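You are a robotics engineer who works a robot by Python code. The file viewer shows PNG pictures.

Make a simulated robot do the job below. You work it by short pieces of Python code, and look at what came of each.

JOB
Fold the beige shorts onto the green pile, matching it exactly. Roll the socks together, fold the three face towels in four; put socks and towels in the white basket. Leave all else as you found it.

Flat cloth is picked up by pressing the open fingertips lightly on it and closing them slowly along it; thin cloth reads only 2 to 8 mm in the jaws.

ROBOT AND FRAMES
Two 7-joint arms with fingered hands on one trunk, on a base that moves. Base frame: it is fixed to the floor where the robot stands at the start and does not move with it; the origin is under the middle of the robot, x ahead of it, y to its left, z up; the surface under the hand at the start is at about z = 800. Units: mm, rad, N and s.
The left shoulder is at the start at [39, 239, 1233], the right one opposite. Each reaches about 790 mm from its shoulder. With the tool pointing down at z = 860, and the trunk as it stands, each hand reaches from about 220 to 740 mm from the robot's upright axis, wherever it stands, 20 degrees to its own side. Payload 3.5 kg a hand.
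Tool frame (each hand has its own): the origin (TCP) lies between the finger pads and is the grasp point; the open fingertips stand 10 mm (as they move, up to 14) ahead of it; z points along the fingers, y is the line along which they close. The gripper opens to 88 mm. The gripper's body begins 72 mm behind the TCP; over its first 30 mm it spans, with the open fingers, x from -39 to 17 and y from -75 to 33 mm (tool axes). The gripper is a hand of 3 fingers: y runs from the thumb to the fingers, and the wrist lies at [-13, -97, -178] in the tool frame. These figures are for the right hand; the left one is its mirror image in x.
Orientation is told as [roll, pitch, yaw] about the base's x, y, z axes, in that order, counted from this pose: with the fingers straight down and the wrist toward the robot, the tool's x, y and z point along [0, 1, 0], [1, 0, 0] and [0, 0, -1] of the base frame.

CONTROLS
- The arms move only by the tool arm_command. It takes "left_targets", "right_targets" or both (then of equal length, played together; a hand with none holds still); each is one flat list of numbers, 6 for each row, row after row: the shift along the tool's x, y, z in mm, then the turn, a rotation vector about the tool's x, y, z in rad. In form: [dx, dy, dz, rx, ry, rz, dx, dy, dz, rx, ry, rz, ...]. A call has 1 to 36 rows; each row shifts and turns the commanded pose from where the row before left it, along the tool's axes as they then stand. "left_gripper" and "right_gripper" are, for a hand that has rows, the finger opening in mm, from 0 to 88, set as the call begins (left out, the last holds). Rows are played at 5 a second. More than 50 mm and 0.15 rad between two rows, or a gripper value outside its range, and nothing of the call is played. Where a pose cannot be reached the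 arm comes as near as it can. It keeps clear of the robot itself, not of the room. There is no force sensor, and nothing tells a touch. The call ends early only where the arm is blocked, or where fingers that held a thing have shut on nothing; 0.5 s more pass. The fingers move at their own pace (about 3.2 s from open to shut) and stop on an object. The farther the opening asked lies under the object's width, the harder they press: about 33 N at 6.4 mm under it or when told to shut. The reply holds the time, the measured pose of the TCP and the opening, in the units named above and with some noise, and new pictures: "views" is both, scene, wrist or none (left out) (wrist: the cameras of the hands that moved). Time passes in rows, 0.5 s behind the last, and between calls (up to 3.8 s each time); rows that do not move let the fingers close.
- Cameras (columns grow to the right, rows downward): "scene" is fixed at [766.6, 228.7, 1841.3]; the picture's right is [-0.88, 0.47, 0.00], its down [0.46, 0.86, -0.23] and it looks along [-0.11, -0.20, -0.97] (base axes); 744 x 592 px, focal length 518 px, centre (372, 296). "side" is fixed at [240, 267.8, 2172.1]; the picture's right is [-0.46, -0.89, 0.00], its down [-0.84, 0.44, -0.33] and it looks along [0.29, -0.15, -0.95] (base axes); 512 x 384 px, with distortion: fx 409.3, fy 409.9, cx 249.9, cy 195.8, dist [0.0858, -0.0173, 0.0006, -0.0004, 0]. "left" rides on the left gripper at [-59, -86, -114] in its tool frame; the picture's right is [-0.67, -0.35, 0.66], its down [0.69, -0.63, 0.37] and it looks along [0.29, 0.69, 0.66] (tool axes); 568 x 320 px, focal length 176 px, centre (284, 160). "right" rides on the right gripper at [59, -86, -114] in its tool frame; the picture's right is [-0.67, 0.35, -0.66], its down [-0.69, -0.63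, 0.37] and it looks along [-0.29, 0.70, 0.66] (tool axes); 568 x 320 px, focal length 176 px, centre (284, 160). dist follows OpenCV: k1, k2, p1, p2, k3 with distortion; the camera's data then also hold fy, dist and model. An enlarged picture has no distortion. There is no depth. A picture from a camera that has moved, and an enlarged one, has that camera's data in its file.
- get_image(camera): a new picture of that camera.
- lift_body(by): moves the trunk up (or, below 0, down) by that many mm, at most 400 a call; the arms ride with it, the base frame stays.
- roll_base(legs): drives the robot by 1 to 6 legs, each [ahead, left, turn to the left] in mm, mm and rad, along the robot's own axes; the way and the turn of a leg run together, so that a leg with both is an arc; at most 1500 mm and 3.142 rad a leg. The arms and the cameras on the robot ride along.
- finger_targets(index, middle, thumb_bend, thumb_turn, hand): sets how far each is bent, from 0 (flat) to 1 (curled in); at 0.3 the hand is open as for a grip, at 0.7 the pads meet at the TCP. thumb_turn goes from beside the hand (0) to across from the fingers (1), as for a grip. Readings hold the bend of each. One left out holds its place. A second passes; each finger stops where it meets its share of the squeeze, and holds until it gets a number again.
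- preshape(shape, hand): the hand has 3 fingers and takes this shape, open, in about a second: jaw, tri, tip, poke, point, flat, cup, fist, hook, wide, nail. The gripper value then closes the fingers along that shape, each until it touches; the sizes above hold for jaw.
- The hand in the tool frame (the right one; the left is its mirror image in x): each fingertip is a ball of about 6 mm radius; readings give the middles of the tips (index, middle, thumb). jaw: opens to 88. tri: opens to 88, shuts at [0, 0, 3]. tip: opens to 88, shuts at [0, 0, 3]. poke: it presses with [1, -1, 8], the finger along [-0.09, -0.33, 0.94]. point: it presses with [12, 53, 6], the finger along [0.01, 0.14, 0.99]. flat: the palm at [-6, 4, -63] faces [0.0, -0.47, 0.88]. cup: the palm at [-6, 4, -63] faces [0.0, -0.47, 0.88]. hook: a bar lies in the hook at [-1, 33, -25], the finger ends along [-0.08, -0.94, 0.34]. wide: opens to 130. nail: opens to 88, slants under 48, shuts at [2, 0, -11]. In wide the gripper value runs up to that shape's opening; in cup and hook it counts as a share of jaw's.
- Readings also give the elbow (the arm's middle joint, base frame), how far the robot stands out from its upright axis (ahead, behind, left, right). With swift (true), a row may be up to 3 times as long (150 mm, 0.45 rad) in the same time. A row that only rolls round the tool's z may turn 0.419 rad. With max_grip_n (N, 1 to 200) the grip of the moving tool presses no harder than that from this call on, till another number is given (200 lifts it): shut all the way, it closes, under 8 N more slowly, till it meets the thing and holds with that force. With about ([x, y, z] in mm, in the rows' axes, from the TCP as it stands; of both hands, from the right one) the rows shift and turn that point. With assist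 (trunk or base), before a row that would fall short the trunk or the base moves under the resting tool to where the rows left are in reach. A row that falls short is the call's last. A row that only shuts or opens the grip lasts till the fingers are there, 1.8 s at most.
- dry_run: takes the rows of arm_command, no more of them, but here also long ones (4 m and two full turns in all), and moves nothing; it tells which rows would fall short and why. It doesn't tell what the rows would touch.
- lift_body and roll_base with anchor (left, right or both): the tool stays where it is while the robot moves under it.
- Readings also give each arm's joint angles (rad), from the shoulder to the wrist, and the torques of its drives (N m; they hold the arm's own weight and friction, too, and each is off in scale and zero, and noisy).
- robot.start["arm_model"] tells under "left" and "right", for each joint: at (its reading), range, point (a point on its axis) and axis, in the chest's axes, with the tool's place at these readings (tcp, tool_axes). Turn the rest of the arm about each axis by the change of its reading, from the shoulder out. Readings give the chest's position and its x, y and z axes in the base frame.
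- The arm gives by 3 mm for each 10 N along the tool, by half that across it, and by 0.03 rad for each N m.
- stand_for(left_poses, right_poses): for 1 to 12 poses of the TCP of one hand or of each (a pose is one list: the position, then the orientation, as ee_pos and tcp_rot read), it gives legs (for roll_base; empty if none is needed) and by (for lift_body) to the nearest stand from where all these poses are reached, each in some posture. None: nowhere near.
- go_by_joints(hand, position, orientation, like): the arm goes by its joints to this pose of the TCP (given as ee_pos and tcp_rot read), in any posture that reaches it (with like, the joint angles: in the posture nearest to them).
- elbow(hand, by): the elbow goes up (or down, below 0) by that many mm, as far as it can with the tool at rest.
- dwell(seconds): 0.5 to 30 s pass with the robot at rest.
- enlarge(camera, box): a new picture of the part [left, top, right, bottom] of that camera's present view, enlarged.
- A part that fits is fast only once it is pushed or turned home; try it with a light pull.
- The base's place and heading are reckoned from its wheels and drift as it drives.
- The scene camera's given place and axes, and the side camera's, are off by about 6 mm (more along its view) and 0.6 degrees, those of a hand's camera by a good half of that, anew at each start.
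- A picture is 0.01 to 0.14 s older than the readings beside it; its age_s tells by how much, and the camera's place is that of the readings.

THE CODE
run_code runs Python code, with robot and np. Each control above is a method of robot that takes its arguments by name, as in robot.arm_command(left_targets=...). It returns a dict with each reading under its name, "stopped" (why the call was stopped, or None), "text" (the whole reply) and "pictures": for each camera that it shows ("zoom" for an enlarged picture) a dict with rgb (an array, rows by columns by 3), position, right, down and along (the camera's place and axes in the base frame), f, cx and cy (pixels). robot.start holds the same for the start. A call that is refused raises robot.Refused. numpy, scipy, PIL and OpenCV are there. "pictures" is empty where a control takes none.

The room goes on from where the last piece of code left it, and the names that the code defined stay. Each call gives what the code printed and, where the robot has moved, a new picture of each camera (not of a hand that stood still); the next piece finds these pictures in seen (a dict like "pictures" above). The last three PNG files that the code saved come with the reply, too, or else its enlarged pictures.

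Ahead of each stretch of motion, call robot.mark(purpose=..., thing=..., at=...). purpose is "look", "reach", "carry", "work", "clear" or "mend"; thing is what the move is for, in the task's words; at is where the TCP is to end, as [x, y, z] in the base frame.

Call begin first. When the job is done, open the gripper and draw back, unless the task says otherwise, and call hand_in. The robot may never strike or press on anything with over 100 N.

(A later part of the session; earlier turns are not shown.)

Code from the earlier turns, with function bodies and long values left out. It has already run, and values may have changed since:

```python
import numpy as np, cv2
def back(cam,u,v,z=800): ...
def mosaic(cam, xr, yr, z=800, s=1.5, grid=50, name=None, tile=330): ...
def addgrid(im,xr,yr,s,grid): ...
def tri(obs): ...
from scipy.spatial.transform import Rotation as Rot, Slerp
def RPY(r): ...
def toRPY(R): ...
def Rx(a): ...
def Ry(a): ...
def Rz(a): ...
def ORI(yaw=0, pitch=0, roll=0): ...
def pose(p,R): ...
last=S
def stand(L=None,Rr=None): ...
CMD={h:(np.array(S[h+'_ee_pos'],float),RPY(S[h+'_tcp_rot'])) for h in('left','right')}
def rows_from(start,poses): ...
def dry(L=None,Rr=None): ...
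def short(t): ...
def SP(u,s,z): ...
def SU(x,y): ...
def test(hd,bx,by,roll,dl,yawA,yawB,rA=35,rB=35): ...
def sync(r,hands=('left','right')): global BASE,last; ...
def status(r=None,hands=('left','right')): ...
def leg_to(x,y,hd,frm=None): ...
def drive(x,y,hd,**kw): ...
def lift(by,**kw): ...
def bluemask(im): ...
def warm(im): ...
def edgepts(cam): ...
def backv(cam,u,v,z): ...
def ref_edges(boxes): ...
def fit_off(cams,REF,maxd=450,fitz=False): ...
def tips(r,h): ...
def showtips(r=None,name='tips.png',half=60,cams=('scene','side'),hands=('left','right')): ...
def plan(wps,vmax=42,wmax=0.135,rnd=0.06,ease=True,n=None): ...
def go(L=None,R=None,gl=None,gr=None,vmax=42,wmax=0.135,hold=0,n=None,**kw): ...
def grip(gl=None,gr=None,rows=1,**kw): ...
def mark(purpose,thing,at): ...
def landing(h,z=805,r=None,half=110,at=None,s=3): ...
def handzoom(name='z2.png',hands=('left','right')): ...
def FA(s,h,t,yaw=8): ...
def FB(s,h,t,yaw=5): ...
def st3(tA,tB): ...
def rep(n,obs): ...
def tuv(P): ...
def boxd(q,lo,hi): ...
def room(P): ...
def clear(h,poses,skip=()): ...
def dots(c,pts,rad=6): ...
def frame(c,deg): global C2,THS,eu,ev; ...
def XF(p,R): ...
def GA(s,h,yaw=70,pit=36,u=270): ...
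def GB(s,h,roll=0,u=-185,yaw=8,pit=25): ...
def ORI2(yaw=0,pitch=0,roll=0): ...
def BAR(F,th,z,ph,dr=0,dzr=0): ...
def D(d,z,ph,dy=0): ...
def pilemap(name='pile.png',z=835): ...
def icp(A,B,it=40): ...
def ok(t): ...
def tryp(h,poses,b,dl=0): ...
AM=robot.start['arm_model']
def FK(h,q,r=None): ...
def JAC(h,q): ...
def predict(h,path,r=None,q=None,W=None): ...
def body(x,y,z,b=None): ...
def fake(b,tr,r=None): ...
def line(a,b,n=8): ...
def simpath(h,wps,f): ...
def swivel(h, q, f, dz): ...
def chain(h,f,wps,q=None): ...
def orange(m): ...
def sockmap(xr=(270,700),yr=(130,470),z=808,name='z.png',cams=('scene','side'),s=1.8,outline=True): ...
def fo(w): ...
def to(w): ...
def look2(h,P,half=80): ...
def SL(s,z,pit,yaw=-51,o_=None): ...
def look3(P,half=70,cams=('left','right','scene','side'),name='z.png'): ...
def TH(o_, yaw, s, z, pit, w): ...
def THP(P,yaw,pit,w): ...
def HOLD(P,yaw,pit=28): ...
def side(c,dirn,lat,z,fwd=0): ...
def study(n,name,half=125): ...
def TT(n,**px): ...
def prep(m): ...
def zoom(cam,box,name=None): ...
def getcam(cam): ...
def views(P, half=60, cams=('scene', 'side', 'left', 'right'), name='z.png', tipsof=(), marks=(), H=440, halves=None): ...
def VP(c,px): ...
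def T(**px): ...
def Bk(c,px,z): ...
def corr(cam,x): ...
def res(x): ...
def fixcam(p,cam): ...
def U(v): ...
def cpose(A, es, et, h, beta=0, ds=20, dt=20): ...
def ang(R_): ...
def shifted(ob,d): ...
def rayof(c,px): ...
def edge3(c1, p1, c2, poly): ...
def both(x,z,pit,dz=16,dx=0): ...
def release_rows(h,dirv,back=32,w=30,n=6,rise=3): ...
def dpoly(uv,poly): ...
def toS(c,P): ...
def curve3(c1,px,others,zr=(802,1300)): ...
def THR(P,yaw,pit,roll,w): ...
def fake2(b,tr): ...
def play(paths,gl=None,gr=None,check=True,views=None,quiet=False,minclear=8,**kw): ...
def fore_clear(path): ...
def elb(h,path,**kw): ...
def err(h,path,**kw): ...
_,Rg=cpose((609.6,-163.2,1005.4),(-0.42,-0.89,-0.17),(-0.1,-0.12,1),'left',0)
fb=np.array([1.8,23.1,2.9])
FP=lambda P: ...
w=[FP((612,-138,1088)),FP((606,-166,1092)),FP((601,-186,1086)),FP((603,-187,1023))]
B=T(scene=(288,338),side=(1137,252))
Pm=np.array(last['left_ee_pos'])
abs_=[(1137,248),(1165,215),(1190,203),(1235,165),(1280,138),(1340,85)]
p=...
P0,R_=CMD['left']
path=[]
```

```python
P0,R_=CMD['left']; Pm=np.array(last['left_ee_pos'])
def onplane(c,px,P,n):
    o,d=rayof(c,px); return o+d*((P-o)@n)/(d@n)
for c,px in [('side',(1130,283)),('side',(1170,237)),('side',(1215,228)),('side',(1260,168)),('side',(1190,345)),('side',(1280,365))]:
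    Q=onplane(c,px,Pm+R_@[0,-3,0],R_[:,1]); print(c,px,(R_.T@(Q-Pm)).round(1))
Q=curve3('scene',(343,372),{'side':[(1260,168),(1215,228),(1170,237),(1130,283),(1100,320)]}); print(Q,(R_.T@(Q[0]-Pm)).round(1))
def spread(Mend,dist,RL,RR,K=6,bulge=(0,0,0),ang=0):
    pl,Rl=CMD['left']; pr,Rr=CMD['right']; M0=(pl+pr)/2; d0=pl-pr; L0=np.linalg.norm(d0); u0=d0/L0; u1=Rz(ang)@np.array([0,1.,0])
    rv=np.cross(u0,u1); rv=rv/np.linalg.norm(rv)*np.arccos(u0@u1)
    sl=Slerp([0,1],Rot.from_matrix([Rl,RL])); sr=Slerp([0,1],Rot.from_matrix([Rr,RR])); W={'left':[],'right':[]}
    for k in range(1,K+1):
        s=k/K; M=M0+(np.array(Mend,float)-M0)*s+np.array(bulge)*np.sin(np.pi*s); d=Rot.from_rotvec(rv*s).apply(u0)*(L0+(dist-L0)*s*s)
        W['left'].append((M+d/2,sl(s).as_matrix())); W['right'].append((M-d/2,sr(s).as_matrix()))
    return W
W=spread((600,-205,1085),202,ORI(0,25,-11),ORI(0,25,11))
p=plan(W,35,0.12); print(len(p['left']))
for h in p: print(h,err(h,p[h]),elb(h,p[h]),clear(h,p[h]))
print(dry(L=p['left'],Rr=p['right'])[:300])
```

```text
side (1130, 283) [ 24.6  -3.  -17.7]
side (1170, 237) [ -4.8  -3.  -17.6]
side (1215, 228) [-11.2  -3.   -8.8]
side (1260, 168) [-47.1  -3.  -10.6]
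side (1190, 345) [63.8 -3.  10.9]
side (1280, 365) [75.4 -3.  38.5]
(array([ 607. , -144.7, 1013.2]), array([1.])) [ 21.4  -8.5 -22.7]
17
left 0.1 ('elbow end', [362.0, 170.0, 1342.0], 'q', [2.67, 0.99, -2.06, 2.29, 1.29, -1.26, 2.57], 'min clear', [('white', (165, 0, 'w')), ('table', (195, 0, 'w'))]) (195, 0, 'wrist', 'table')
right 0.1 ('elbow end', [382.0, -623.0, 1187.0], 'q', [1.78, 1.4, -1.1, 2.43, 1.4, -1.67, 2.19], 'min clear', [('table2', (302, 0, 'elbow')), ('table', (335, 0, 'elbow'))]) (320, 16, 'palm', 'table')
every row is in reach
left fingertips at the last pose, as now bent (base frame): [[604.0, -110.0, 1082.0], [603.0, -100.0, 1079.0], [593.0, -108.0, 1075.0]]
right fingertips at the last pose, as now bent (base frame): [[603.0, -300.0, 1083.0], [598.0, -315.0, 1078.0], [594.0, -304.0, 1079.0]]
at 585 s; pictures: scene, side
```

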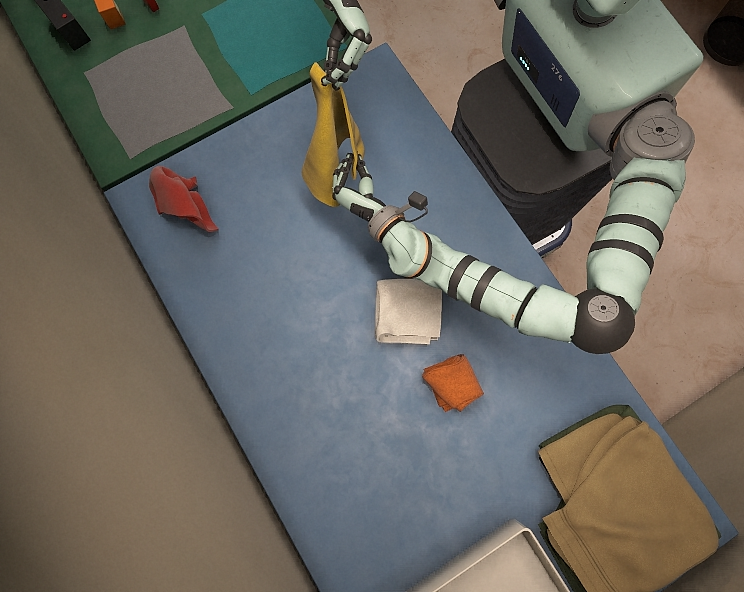

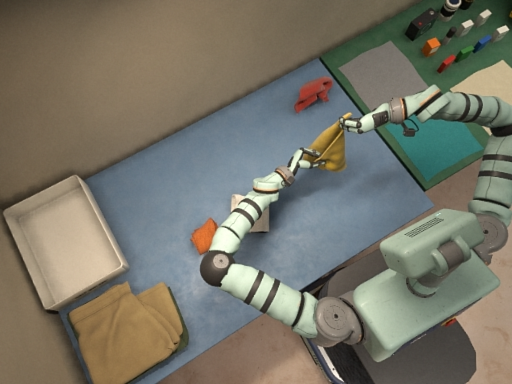

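```python
W=spread((612,-195,1085),201,ORI(0,25,-11),ORI(0,25,11))
p=plan(W,35,0.115)
for h in p: p[h]+=[p[h][-1]]*2
mark('work','yellow face towel',W['left'][-1][0])
r=play(p)
views([610,-195,970],half=190,H=500)
```

```text
t 588.4 stopped None base [101.8, -169.1, 0.014] chest [138.6, -163.1, 1089.8]
left [612.8, -96.6, 1083.1] err [ 0.8 -2.1 -1.9] rpy [-11.8 -24.5   4.8] w 0.0 elbow [368.0, 185.0, 1327.0] tips [[-5.5, 2.1, 2.8], [6.3, -0.1, 4.4], [-1.8, -9.2, 4.0]]
right [610.5, -296.1, 1084.0] err [-1.5 -0.6 -1. ] rpy [ 12.2 -24.3  -5.6] w 0.0 elbow [392.0, -613.0, 1189.0] tips [[6.0, 4.3, 4.1], [-10.4, -0.7, 3.3], [0.8, -6.8, 2.6]]
at 589 s; pictures: scene, right, left, side, z.png
```

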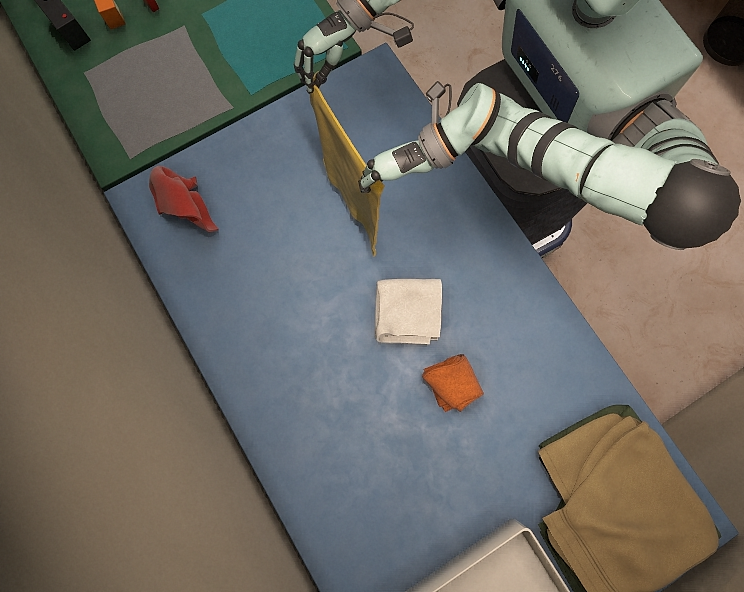

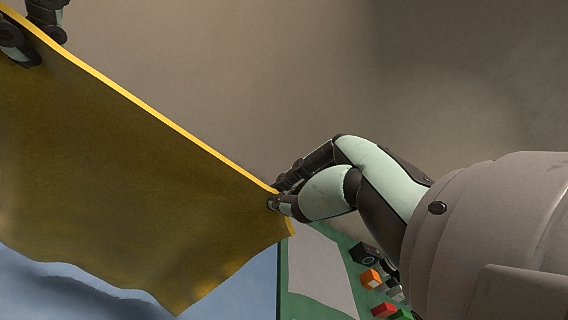

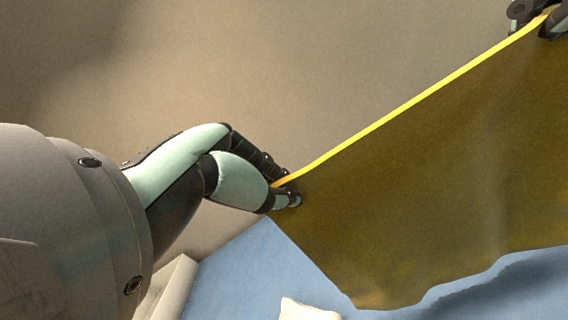

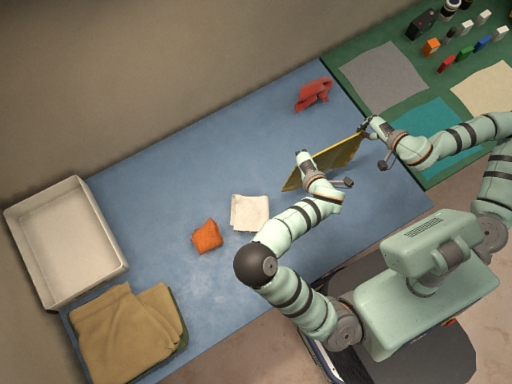

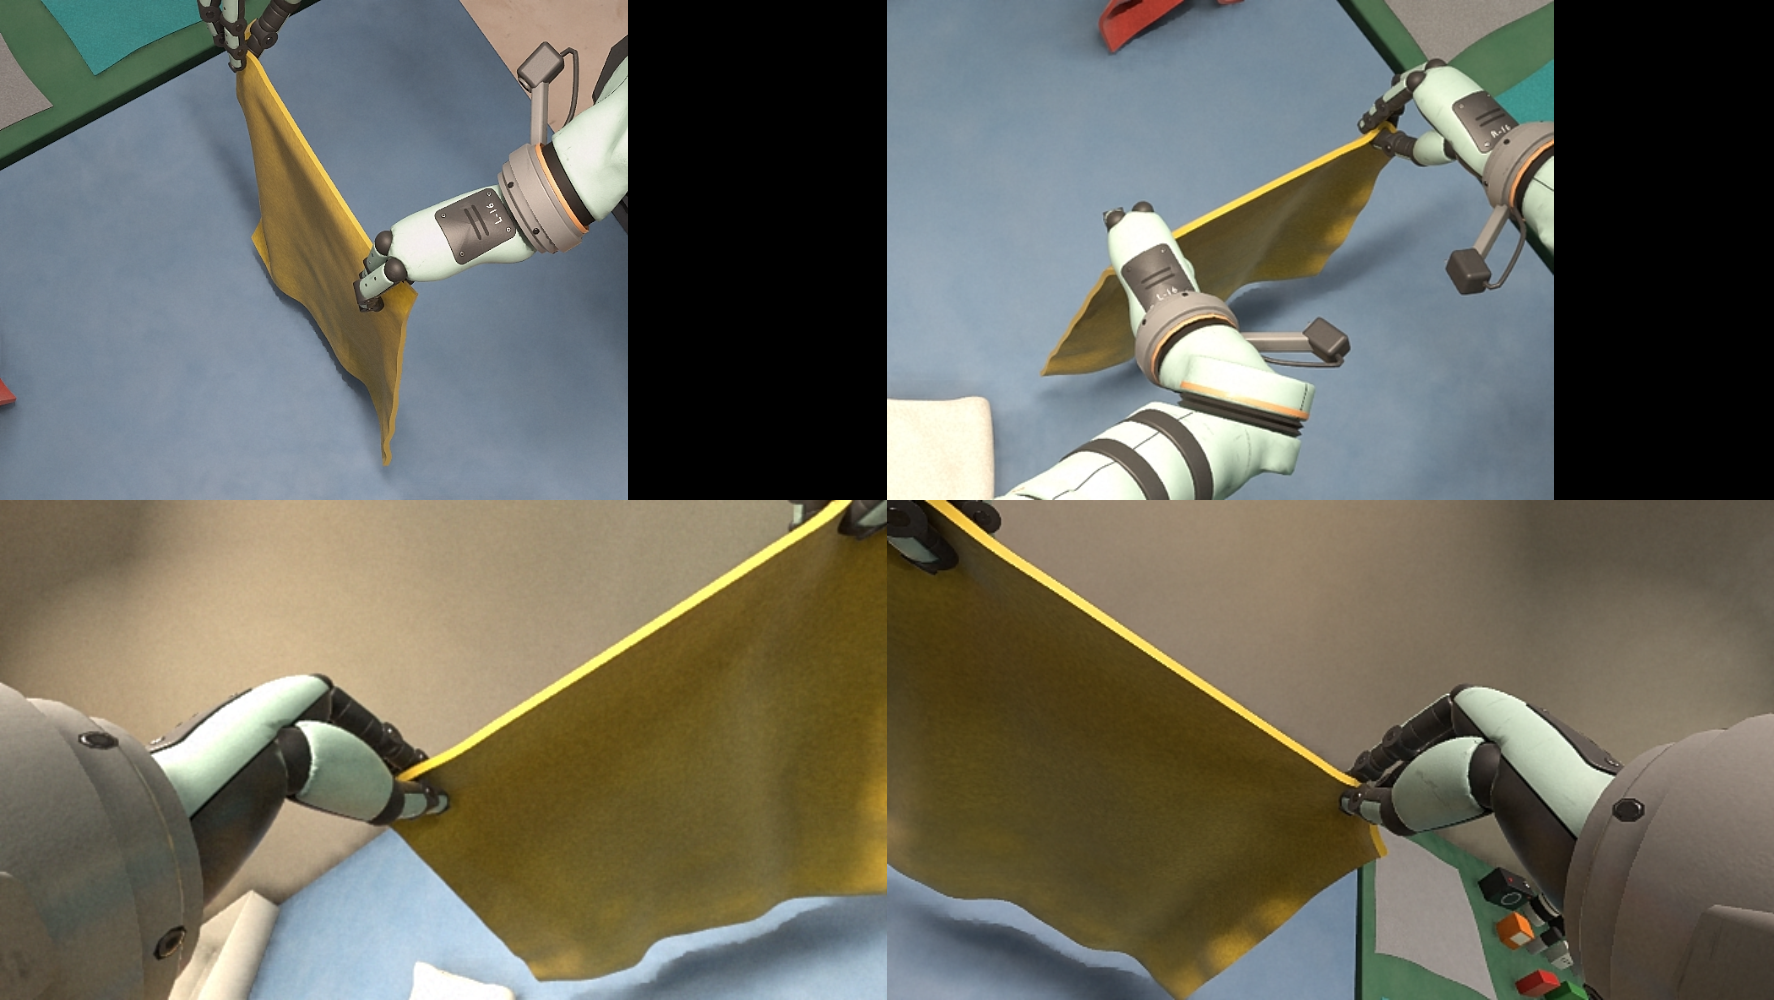

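```python
print('BL',T(scene=(387,463),side=(1043,375),left=(538,980)))
print('BR',T(scene=(253,240),side=(1321,273),right=(1183,997)))
print('TL',T(scene=(415,293),side=(1106,272)))
for px in [(1300,276),(1240,287)]:
    print(curve3('side',px,{'left':[(538,980),(610,975),(660,942),(740,922),(790,900),(886,892)],'right':[(887,870),(950,897),(1010,900),(1070,935),(1130,950),(1183,997)]}))
for h in ('left','right'):
    Pm=np.array(last[h+'_ee_pos']); R_=CMD[h][1]
    for px in ({'left':[(440,760),(500,720),(700,595)],'right':[(1330,768),(1200,680),(1000,545),(1383,852)]}[h]):
        print(h,px,onplane(h,px,np.array([606,0,0.]),np.array([1.,0,0])).round(1))
```

```text
BL (array([622.1, -51.1, 858.4]), [3.0, 2.8, 2.1])
BR (array([ 616.4, -315.1,  797.6]), [6.3, 12.5, 8.8])
TL (array([ 593.6,  -68.4, 1110. ]), [4.0, 4.0])
(array([ 596.4, -280. ,  861.6]), array([11.,  6.]))
(array([ 617.3, -239.9,  838.2]), array([1., 0.]))
left (440, 760) [ 606.  -112.  1096.8]
left (500, 720) [ 606.  -145.1 1096.8]
left (700, 595) [ 606.  -233.1 1093.6]
right (1330, 768) [ 606.  -275.2 1087.8]
right (1200, 680) [ 606.  -205.8 1089.7]
right (1000, 545) [ 606.  -123.9 1091.8]
right (1383, 852) [ 606.  -328.7 1060.8]
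at 589 s; pictures: none, as the robot has not moved
```

```python
def both(x,z,pit,yc=-195,dist=198,dzl=-4,dzr=4,roll=11):
    return ((x,yc+dist/2,z+dzl),ORI(0,pit,-roll)),((x,yc-dist/2,z+dzr),ORI(0,pit,roll))
x0=608
seq=[(x0,1060,25),(x0+38,1008,25),(x0+123,930,25),(x0+106,891,28),(x0+68,864,32)]
W={'left':[both(*s)[0] for s in seq],'right':[both(*s)[1] for s in seq]}
p=plan(W,[20,24,28,22,20],0.1); print(len(p['left']))
for h in p: print(h,err(h,p[h]),elb(h,p[h]),clear(h,p[h]))
mark('work','yellow face towel',W['left'][-1][0])
r=play(p)
views([670,-195,820],half=170,H=500)
```

```text
15
left 0.1 ('elbow end', [483.0, 159.0, 1135.0], 'q', [1.84, 0.75, -1.99, 2.01, 0.62, -1.59, 2.88], 'min clear', [('white', (89, 14, 'w')), ('table', (100, 14, 'w'))]) (88, 14, 'palm', 'table')
right 0.3 ('elbow end', [423.0, -594.0, 1033.0], 'q', [1.25, 1.06, -1.34, 2.14, 0.41, -1.5, 2.33], 'min clear', [('table', (108, 14, 'w')), ('table2', (133, 14, 'fore1'))]) (96, 14, 'palm', 'table')
t 592.5 stopped None base [101.9, -169.1, 0.014] chest [139.4, -163.2, 1089.4]
left [677.2, -97.7, 858.0] err [ 1.2 -1.7 -2. ] rpy [-12.7 -31.2   6.3] w 0.0 elbow [474.0, 187.0, 1093.0] tips [[-5.5, 2.1, 2.8], [6.3, -0.1, 4.4], [-1.8, -9.2, 4.0]]
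right [673.7, -295.0, 867.1] err [-2.3 -1.  -0.9] rpy [ 12.9 -31.2  -7.1] w 0.0 elbow [422.0, -595.0, 1034.0] tips [[6.0, 4.3, 4.1], [-12.1, -1.1, 3.1], [0.8, -6.8, 2.6]]
at 593 s; pictures: scene, right, left, side, z.png
```

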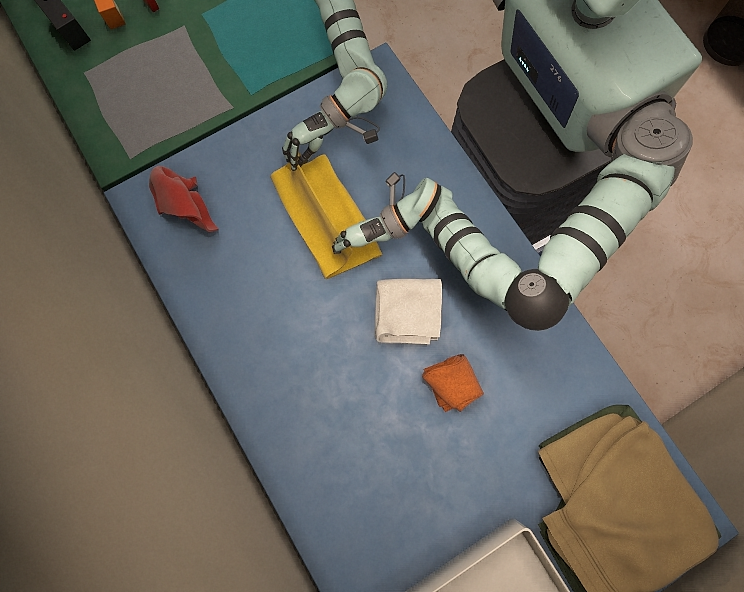

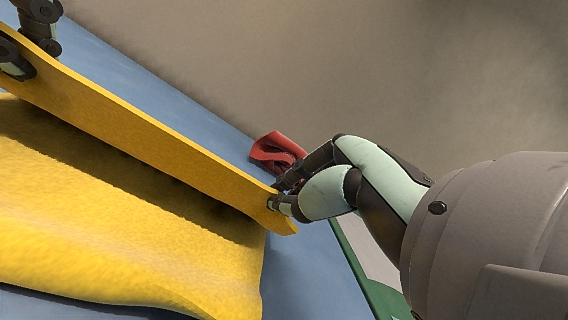

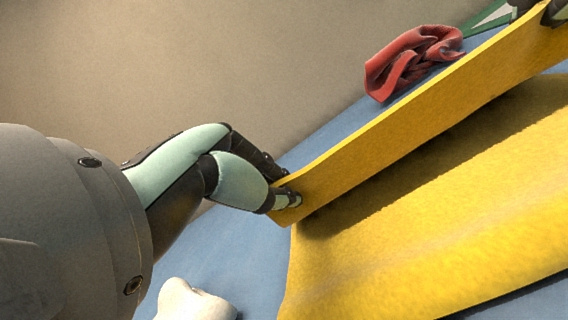

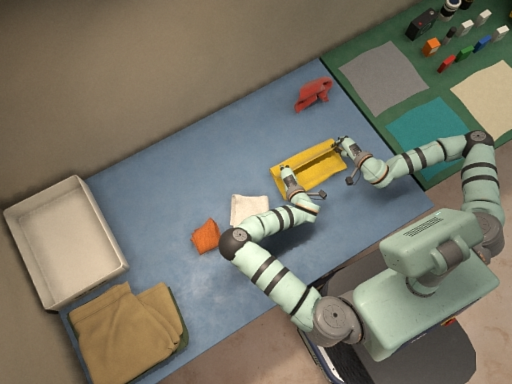

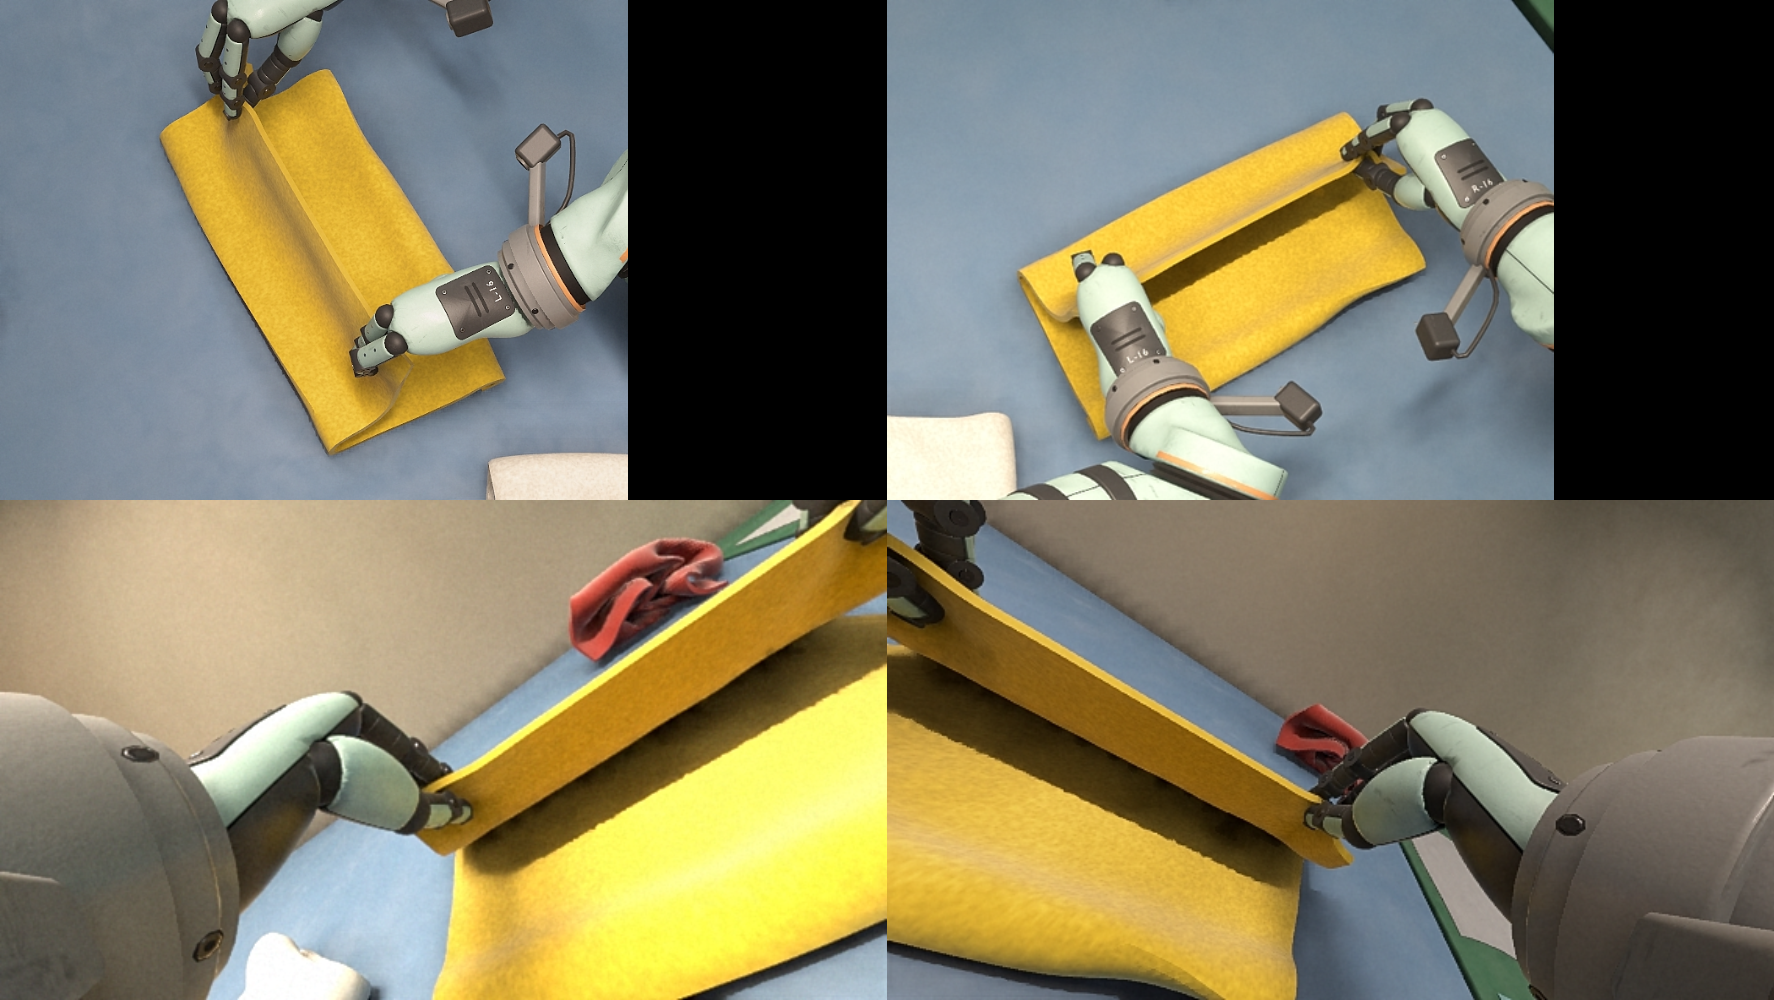

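```python
print('NL',Bk('scene',(505,379),806),Bk('side',(1100,439),806),'NR',Bk('scene',(330,70),806),Bk('side',(1425,267),806))
print('FL',Bk('scene',(332,454),808),Bk('side',(1018,272),808),'FR',Bk('scene',(160,133),808),Bk('side',(1345,113),808))
views([625,-60,806],half=50,H=500,name='a.png',cams=('scene','side'))
views([615,-310,806],half=50,H=500,name='b.png',cams=('scene','side'))
```

```text
NL [597.2 -58.9 806. ] [594.2 -58.5 806. ] NR [ 597.3 -319.4  806. ] [ 599.8 -316.2  806. ]
FL [724.4 -66.9 808. ] [724.6 -66.9 808. ] FR [ 724.8 -331.5  808. ] [ 724.7 -327.7  808. ]
at 593 s; pictures: a.png, b.png
```

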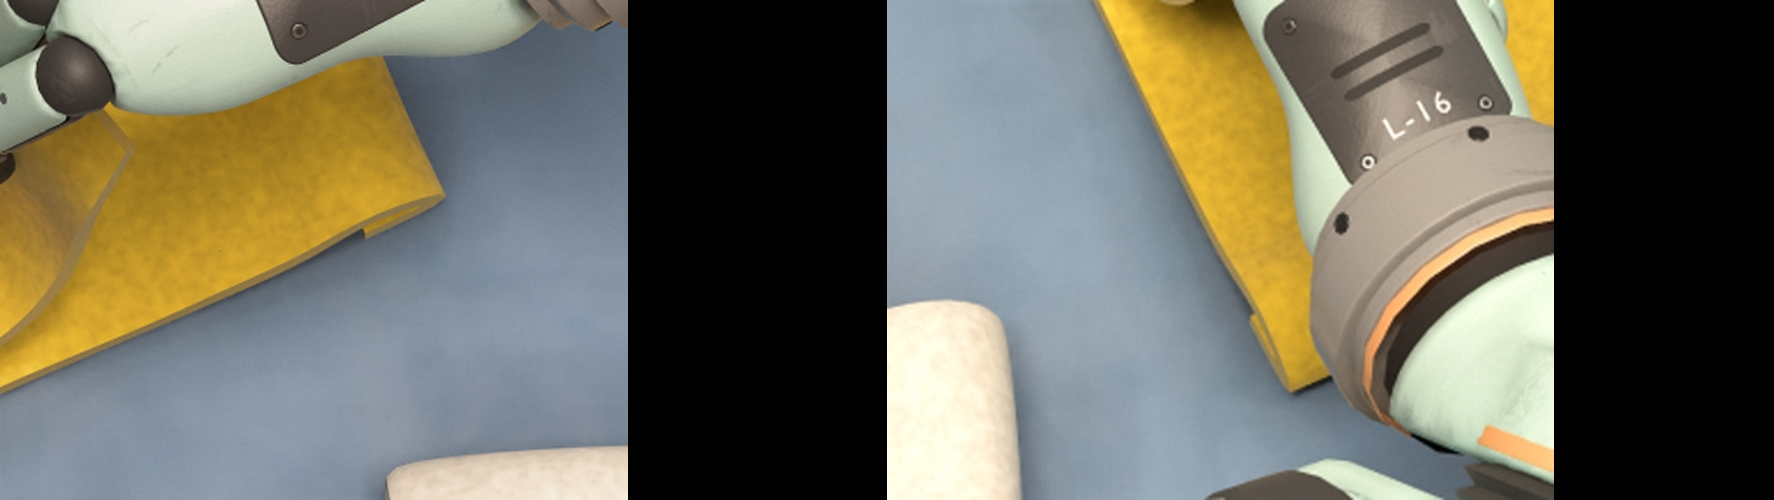

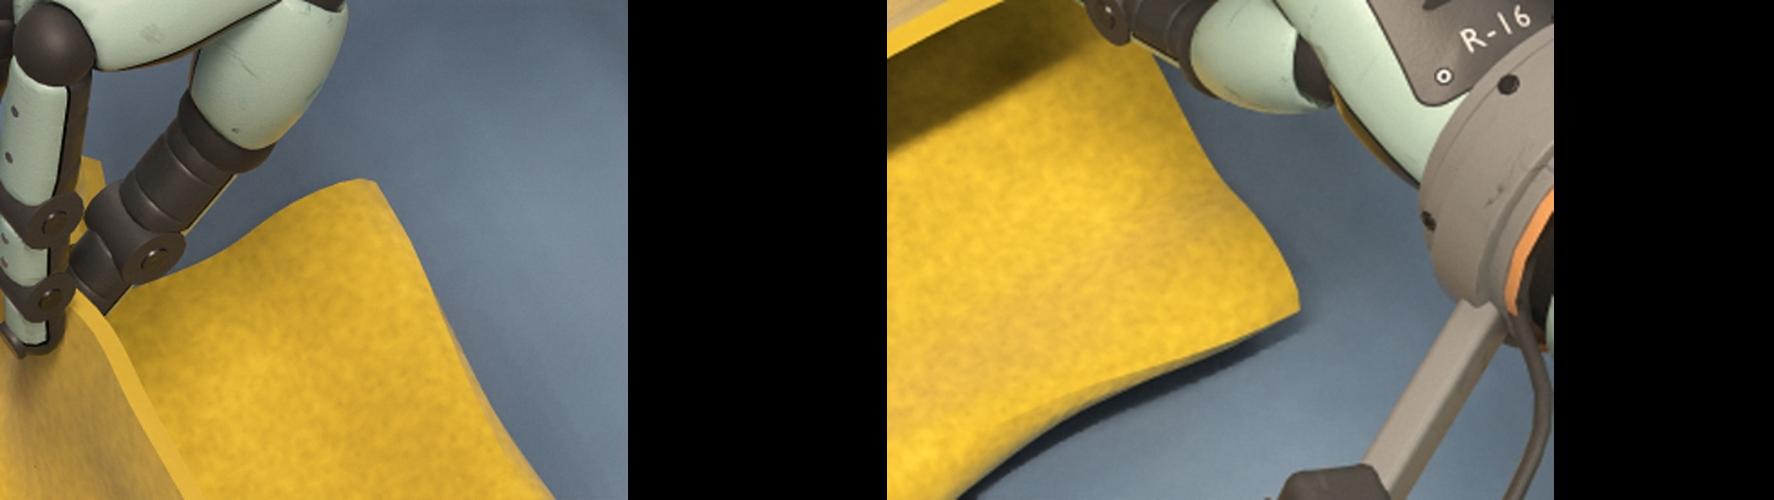

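```python
seq=[(672,940,28),(615,1030,25),(575,1078,25)]
W={'left':[both(*s)[0] for s in seq],'right':[both(*s)[1] for s in seq]}
p=plan(W,[32,32,20],0.1); print(len(p['left']))
for h in p: p[h]+=[p[h][-1]]*2; print(h,err(h,p[h]),elb(h,p[h]))
mark('mend','yellow face towel',W['left'][-1][0])
r=play(p)
views([580,-195,900],half=170,H=500)
```

```text
11
left 0.2 ('elbow end', [412.0, 219.0, 1256.0], 'q', [2.21, 1.1, -1.53, 2.4, 1.43, -1.73, 2.56], 'min clear', [('white', (96, 0, 'w')), ('table', (108, 0, 'w'))])
right 0.3 ('elbow end', [396.0, -616.0, 1178.0], 'q', [1.75, 1.34, -1.01, 2.5, 1.49, -1.85, 2.32], 'min clear', [('table', (116, 0, 'w')), ('table2', (139, 0, 'fore1'))])
t 595.4 stopped None base [101.9, -169.1, 0.014] chest [138.8, -163.2, 1089.2]
left [575.5, -97.7, 1072.5] err [ 0.5 -1.7 -1.5] rpy [-11.8 -24.6   4.7] w 0.0 elbow [417.0, 221.0, 1243.0] tips [[-5.5, 2.1, 2.8], [6.3, -0.1, 4.4], [-1.8, -9.2, 4.0]]
right [573.3, -295.3, 1081.1] err [-1.7 -1.3 -0.9] rpy [ 12.  -24.4  -5.2] w 0.0 elbow [388.0, -616.0, 1189.0] tips [[6.0, 4.3, 4.1], [-12.1, -1.1, 3.1], [0.8, -6.8, 2.6]]
at 596 s; pictures: scene, right, left, side, z.png
```

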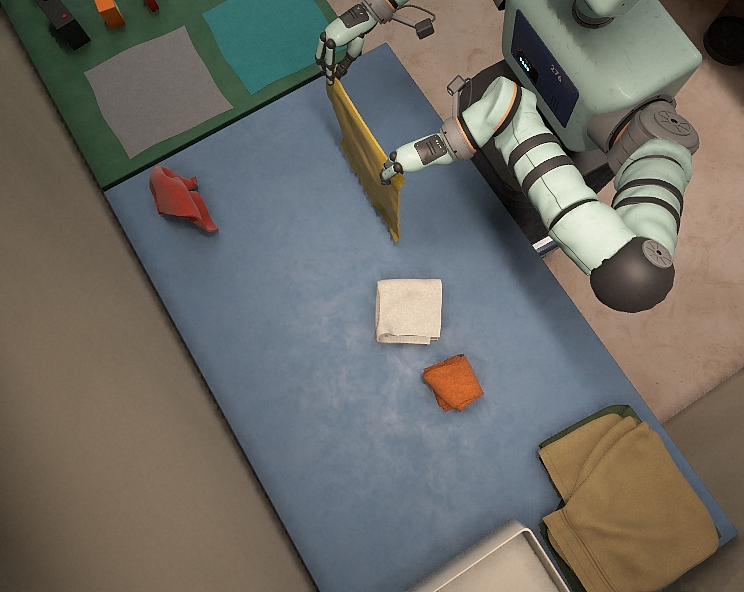

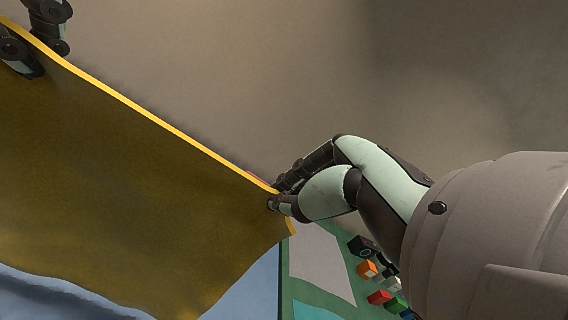

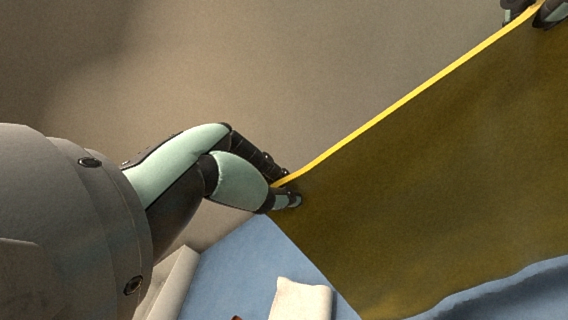

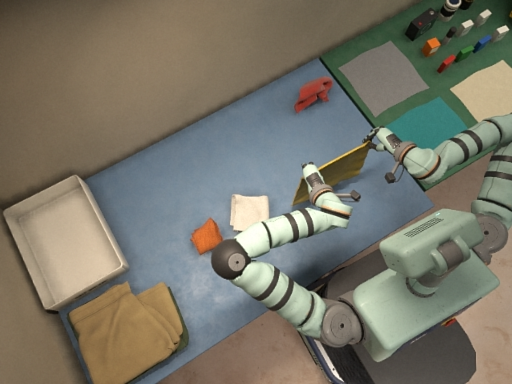

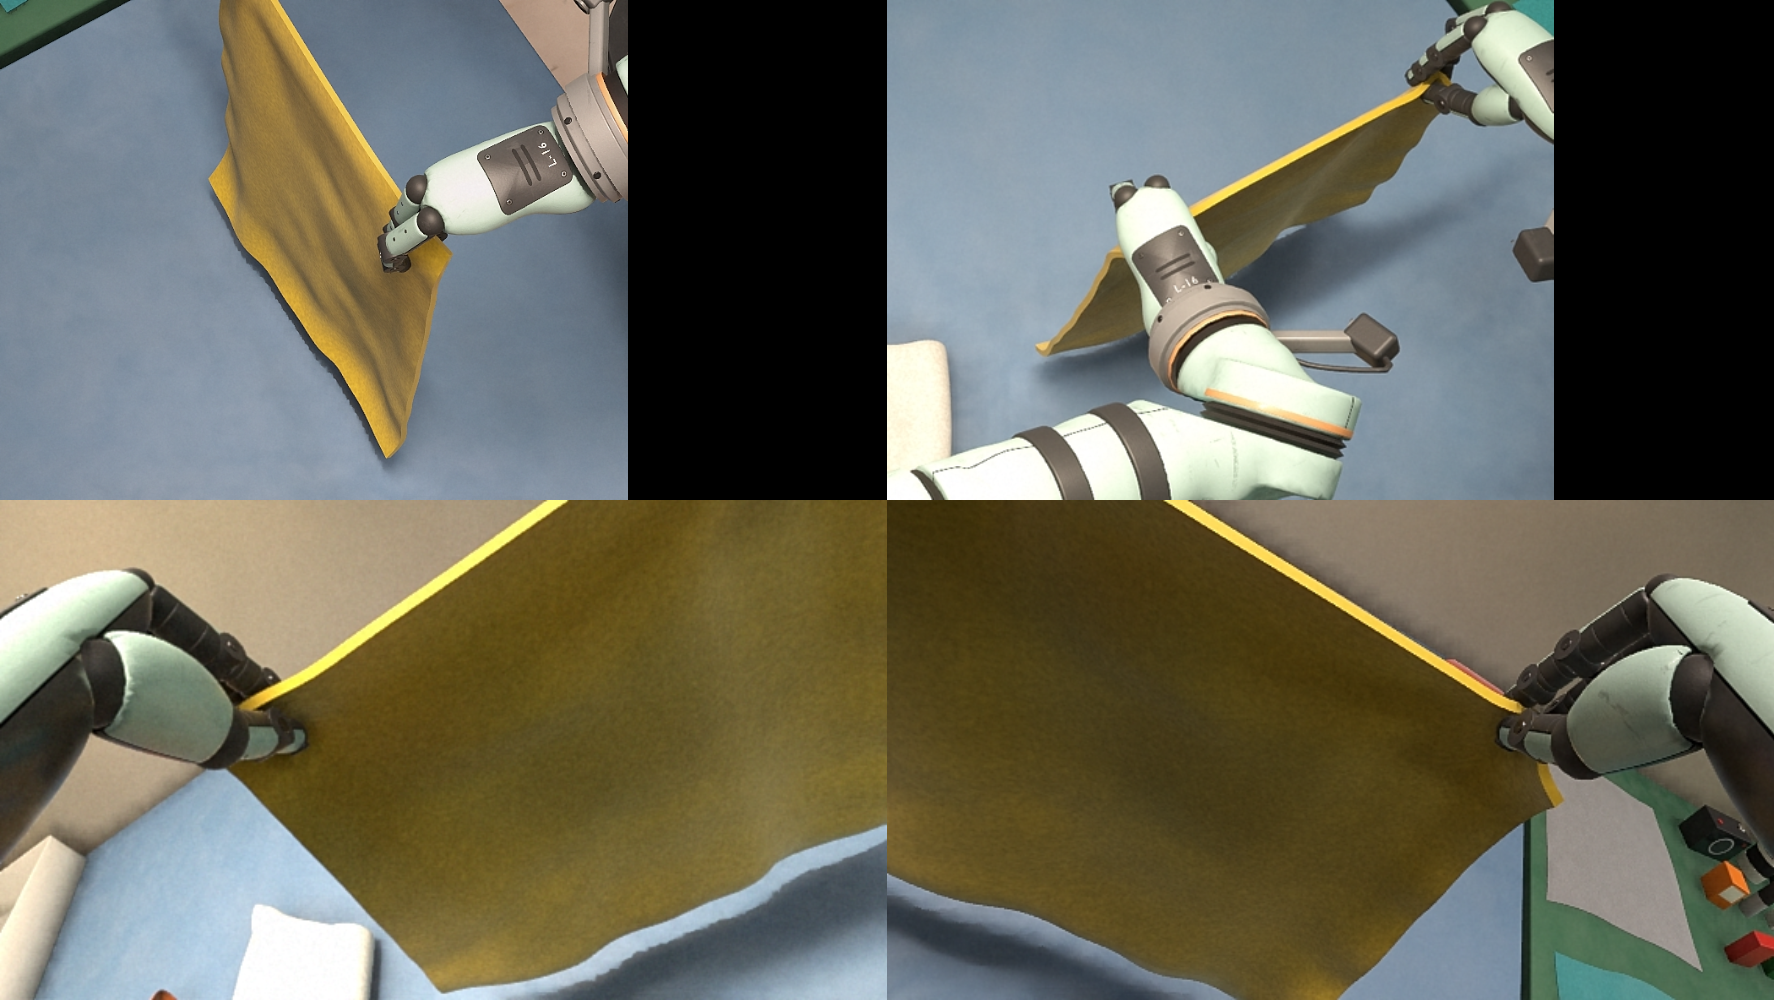

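```python
views([585,-60,860],half=55,H=500,cams=('scene','side','left'))
print(AM['left']['range'],AM['right']['range'])
for pit in (0,10,18):
    seq=[(690,1075,20),(670,1030,18),(625,985,15),(575,925,15),(595,885,pit),(640,855,pit),(690,820,pit)]
    W={'left':[both(*s)[0] for s in seq],'right':[both(*s)[1] for s in seq]}
    p=plan(W,30,0.1)
    for h in p: print(pit,h,err(h,p[h]),elb(h,p[h]))
    print(dry(L=p['left'],Rr=p['right'])[:200])
```

```text
[[-1.15192, 2.96706], [-0.40143, 2.56563], [-2.56563, 2.56563], [0.03491, 2.51327], [-2.86234, 2.86234], [-2.86234, 2.86234], [-3.00197, 3.00197]] [[-1.15192, 2.96706], [-0.40143, 2.56563], [-2.56563, 2.56563], [0.03491, 2.51327], [-2.86234, 2.86234], [-2.86234, 2.86234], [-3.00197, 3.00197]]
0 left 0.2 ('elbow end', [473.0, 193.0, 1085.0], 'q', [1.61, 0.82, -1.57, 1.7, 1.12, -1.09, 1.91], 'min clear', [('white', (111, 18, 'w')), ('table', (133, 18, 'w'))])
0 right 0.2 ('elbow end', [450.0, -571.0, 1091.0], 'q', [1.53, 1.05, -1.52, 1.82, 1.12, -1.04, 1.8], 'min clear', [('table', (141, 18, 'w')), ('table2', (172, 18, 'fore2'))])
every row is in reach
left fingertips at the last pose, as now bent (base frame): [[693.0, -102.0, 812.0], [691.0, -91.0, 809.0], [681.0, -98.0, 811.0]]
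right fingertips at the last pose, as now bent 
10 left 0.2 ('elbow end', [471.0, 195.0, 1080.0], 'q', [1.6, 0.82, -1.62, 1.8, 0.85, -1.18, 2.18], 'min clear', [('white', (94, 17, 'w')), ('table', (114, 17, 'w'))])
10 right 0.2 ('elbow end', [445.0, -577.0, 1081.0], 'q', [1.49, 1.06, -1.54, 1.92, 0.81, -1.11, 2.06], 'min clear', [('table', (122, 17, 'w')), ('table2', (158, 17, 'fore2'))])
every row is in reach
left fingertips at the last pose, as now bent (base frame): [[693.0, -102.0, 813.0], [692.0, -91.0, 810.0], [682.0, -99.0, 809.0]]
right fingertips at the last pose, as now bent 
18 left 0.2 ('elbow end', [472.0, 192.0, 1075.0], 'q', [1.59, 0.81, -1.68, 1.85, 0.67, -1.29, 2.39], 'min clear', [('white', (78, 17, 'w')), ('table', (95, 17, 'w'))])
18 right 0.2 ('elbow end', [444.0, -578.0, 1072.0], 'q', [1.46, 1.05, -1.57, 1.97, 0.6, -1.21, 2.26], 'min clear', [('table', (103, 17, 'w')), ('table2', (145, 17, 'fore2'))])
every row is in reach
left fingertips at the last pose, as now bent (base frame): [[694.0, -102.0, 813.0], [692.0, -91.0, 810.0], [683.0, -99.0, 808.0]]
right fingertips at the last pose, as now bent
at 601 s; pictures: scene, side, z.png
```

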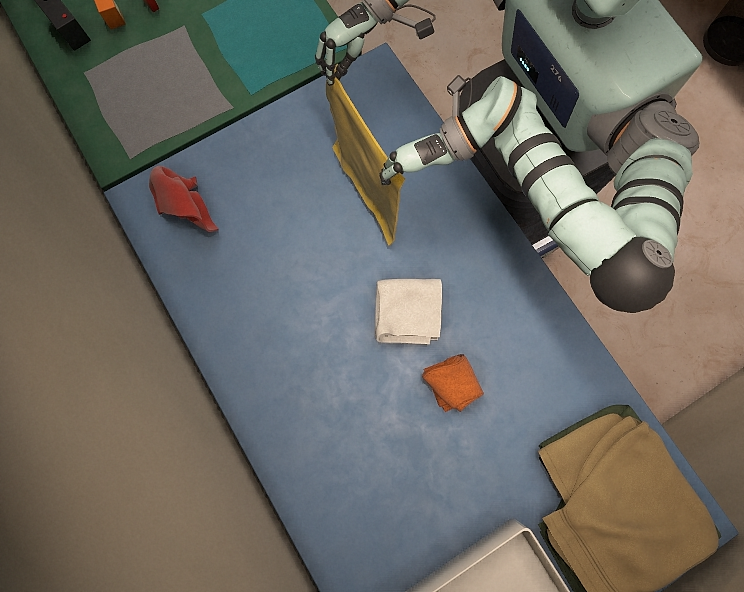

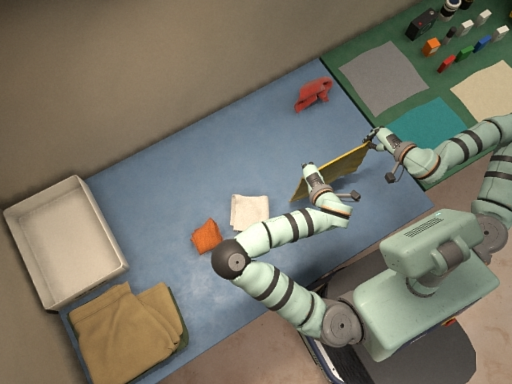

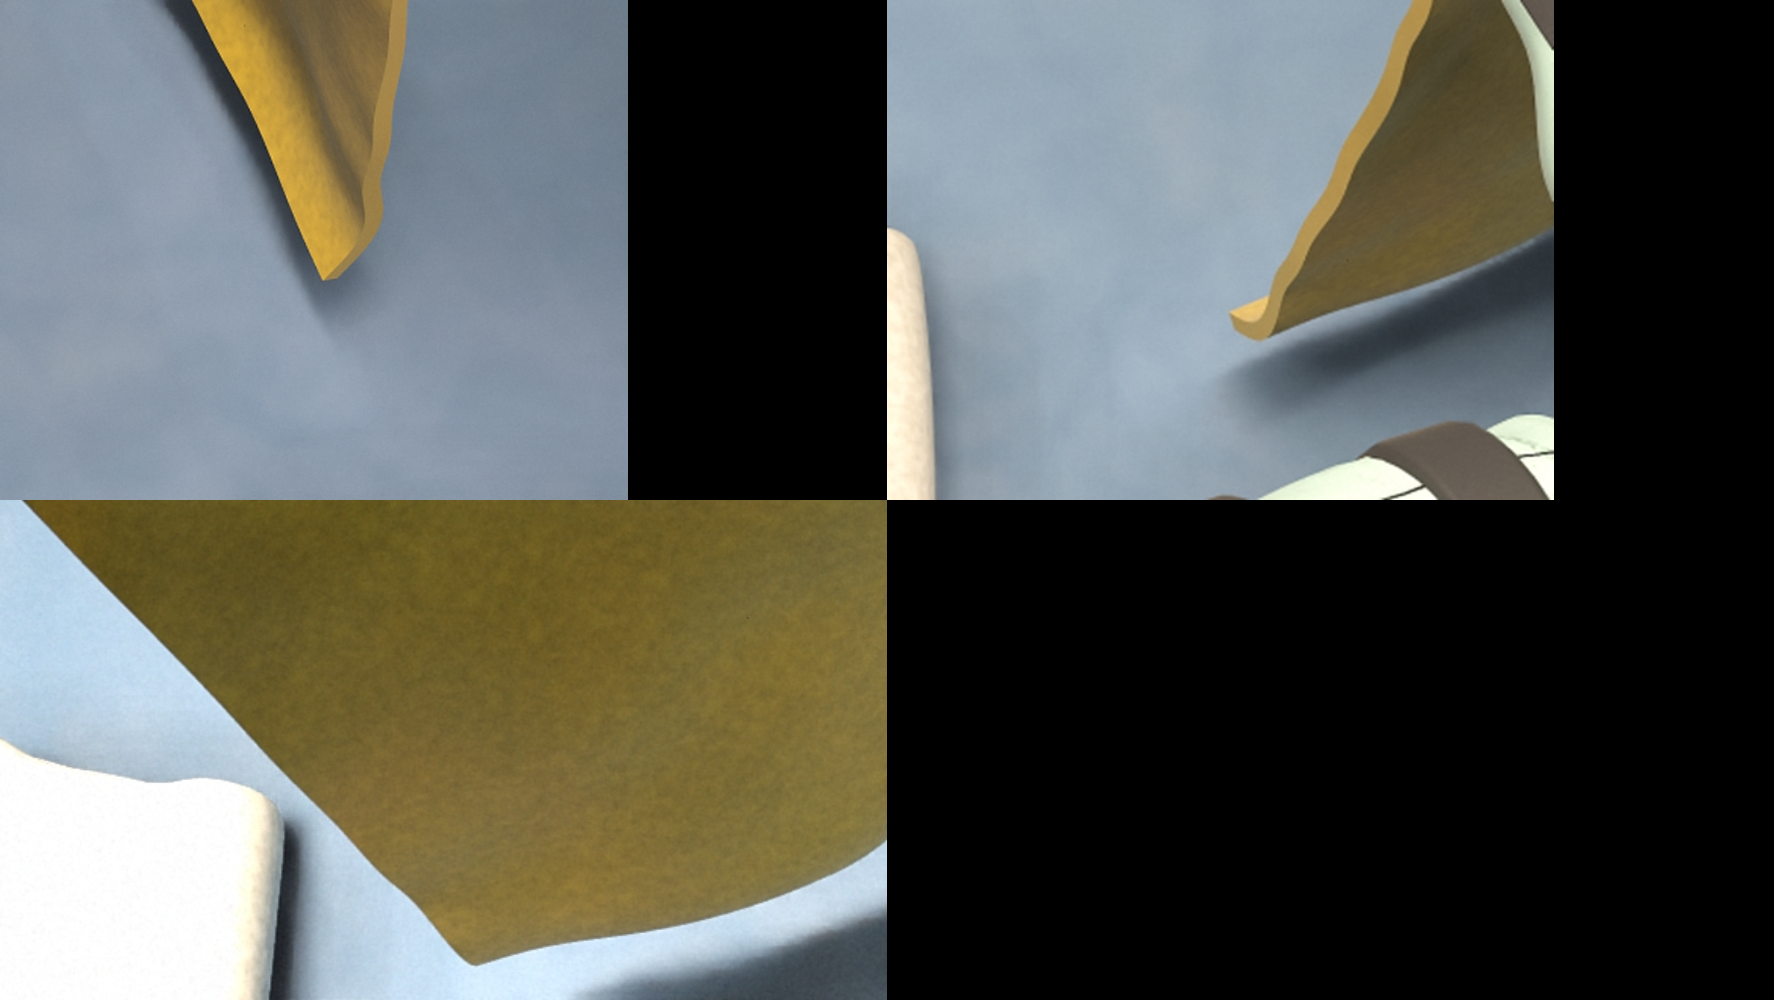

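```python
seq=[(668,1076,18),(660,1032,14),(622,986,10),(572,926,8),(590,886,5),(632,858,3)]
W={'left':[both(*s)[0] for s in seq],'right':[both(*s)[1] for s in seq]}
p=plan(W,[26,20,24,26,22,20],0.1); print(len(p['left']))
for h in p: print(h,err(h,p[h]),elb(h,p[h]))
mark('work','yellow face towel',W['left'][-1][0])
r=play(p)
views([630,-195,820],half=170,H=500)
```

```text
18
left 0.4 ('elbow end', [462.0, 215.0, 1110.0], 'q', [1.66, 0.92, -1.57, 2.02, 1.1, -1.31, 2.17], 'min clear', [('white', (143, 17, 'w')), ('table', (166, 17, 'w'))])
right 0.4 ('elbow end', [429.0, -596.0, 1114.0], 'q', [1.57, 1.18, -1.51, 2.13, 1.08, -1.22, 2.04], 'min clear', [('table', (174, 17, 'w')), ('table2', (199, 17, 'fore2'))])
t 605.3 stopped None base [101.8, -169.1, 0.014] chest [138.5, -163.2, 1091.0]
left [632.1, -97.5, 852.2] err [ 0.1 -1.5 -1.8] rpy [-10.8  -3.1   0.5] w 0.0 elbow [460.0, 214.0, 1110.0] tips [[-5.5, 2.1, 2.8], [6.3, -0.1, 4.4], [-1.8, -9.2, 4.0]]
right [629.7, -295.1, 861.5] err [-2.3 -1.1 -0.5] rpy [11.  -3.  -0.8] w 0.0 elbow [418.0, -605.0, 1073.0] tips [[6.0, 4.3, 4.1], [-9.6, -2.0, 2.7], [0.8, -6.8, 2.6]]
at 605 s; pictures: scene, right, left, side, z.png
```

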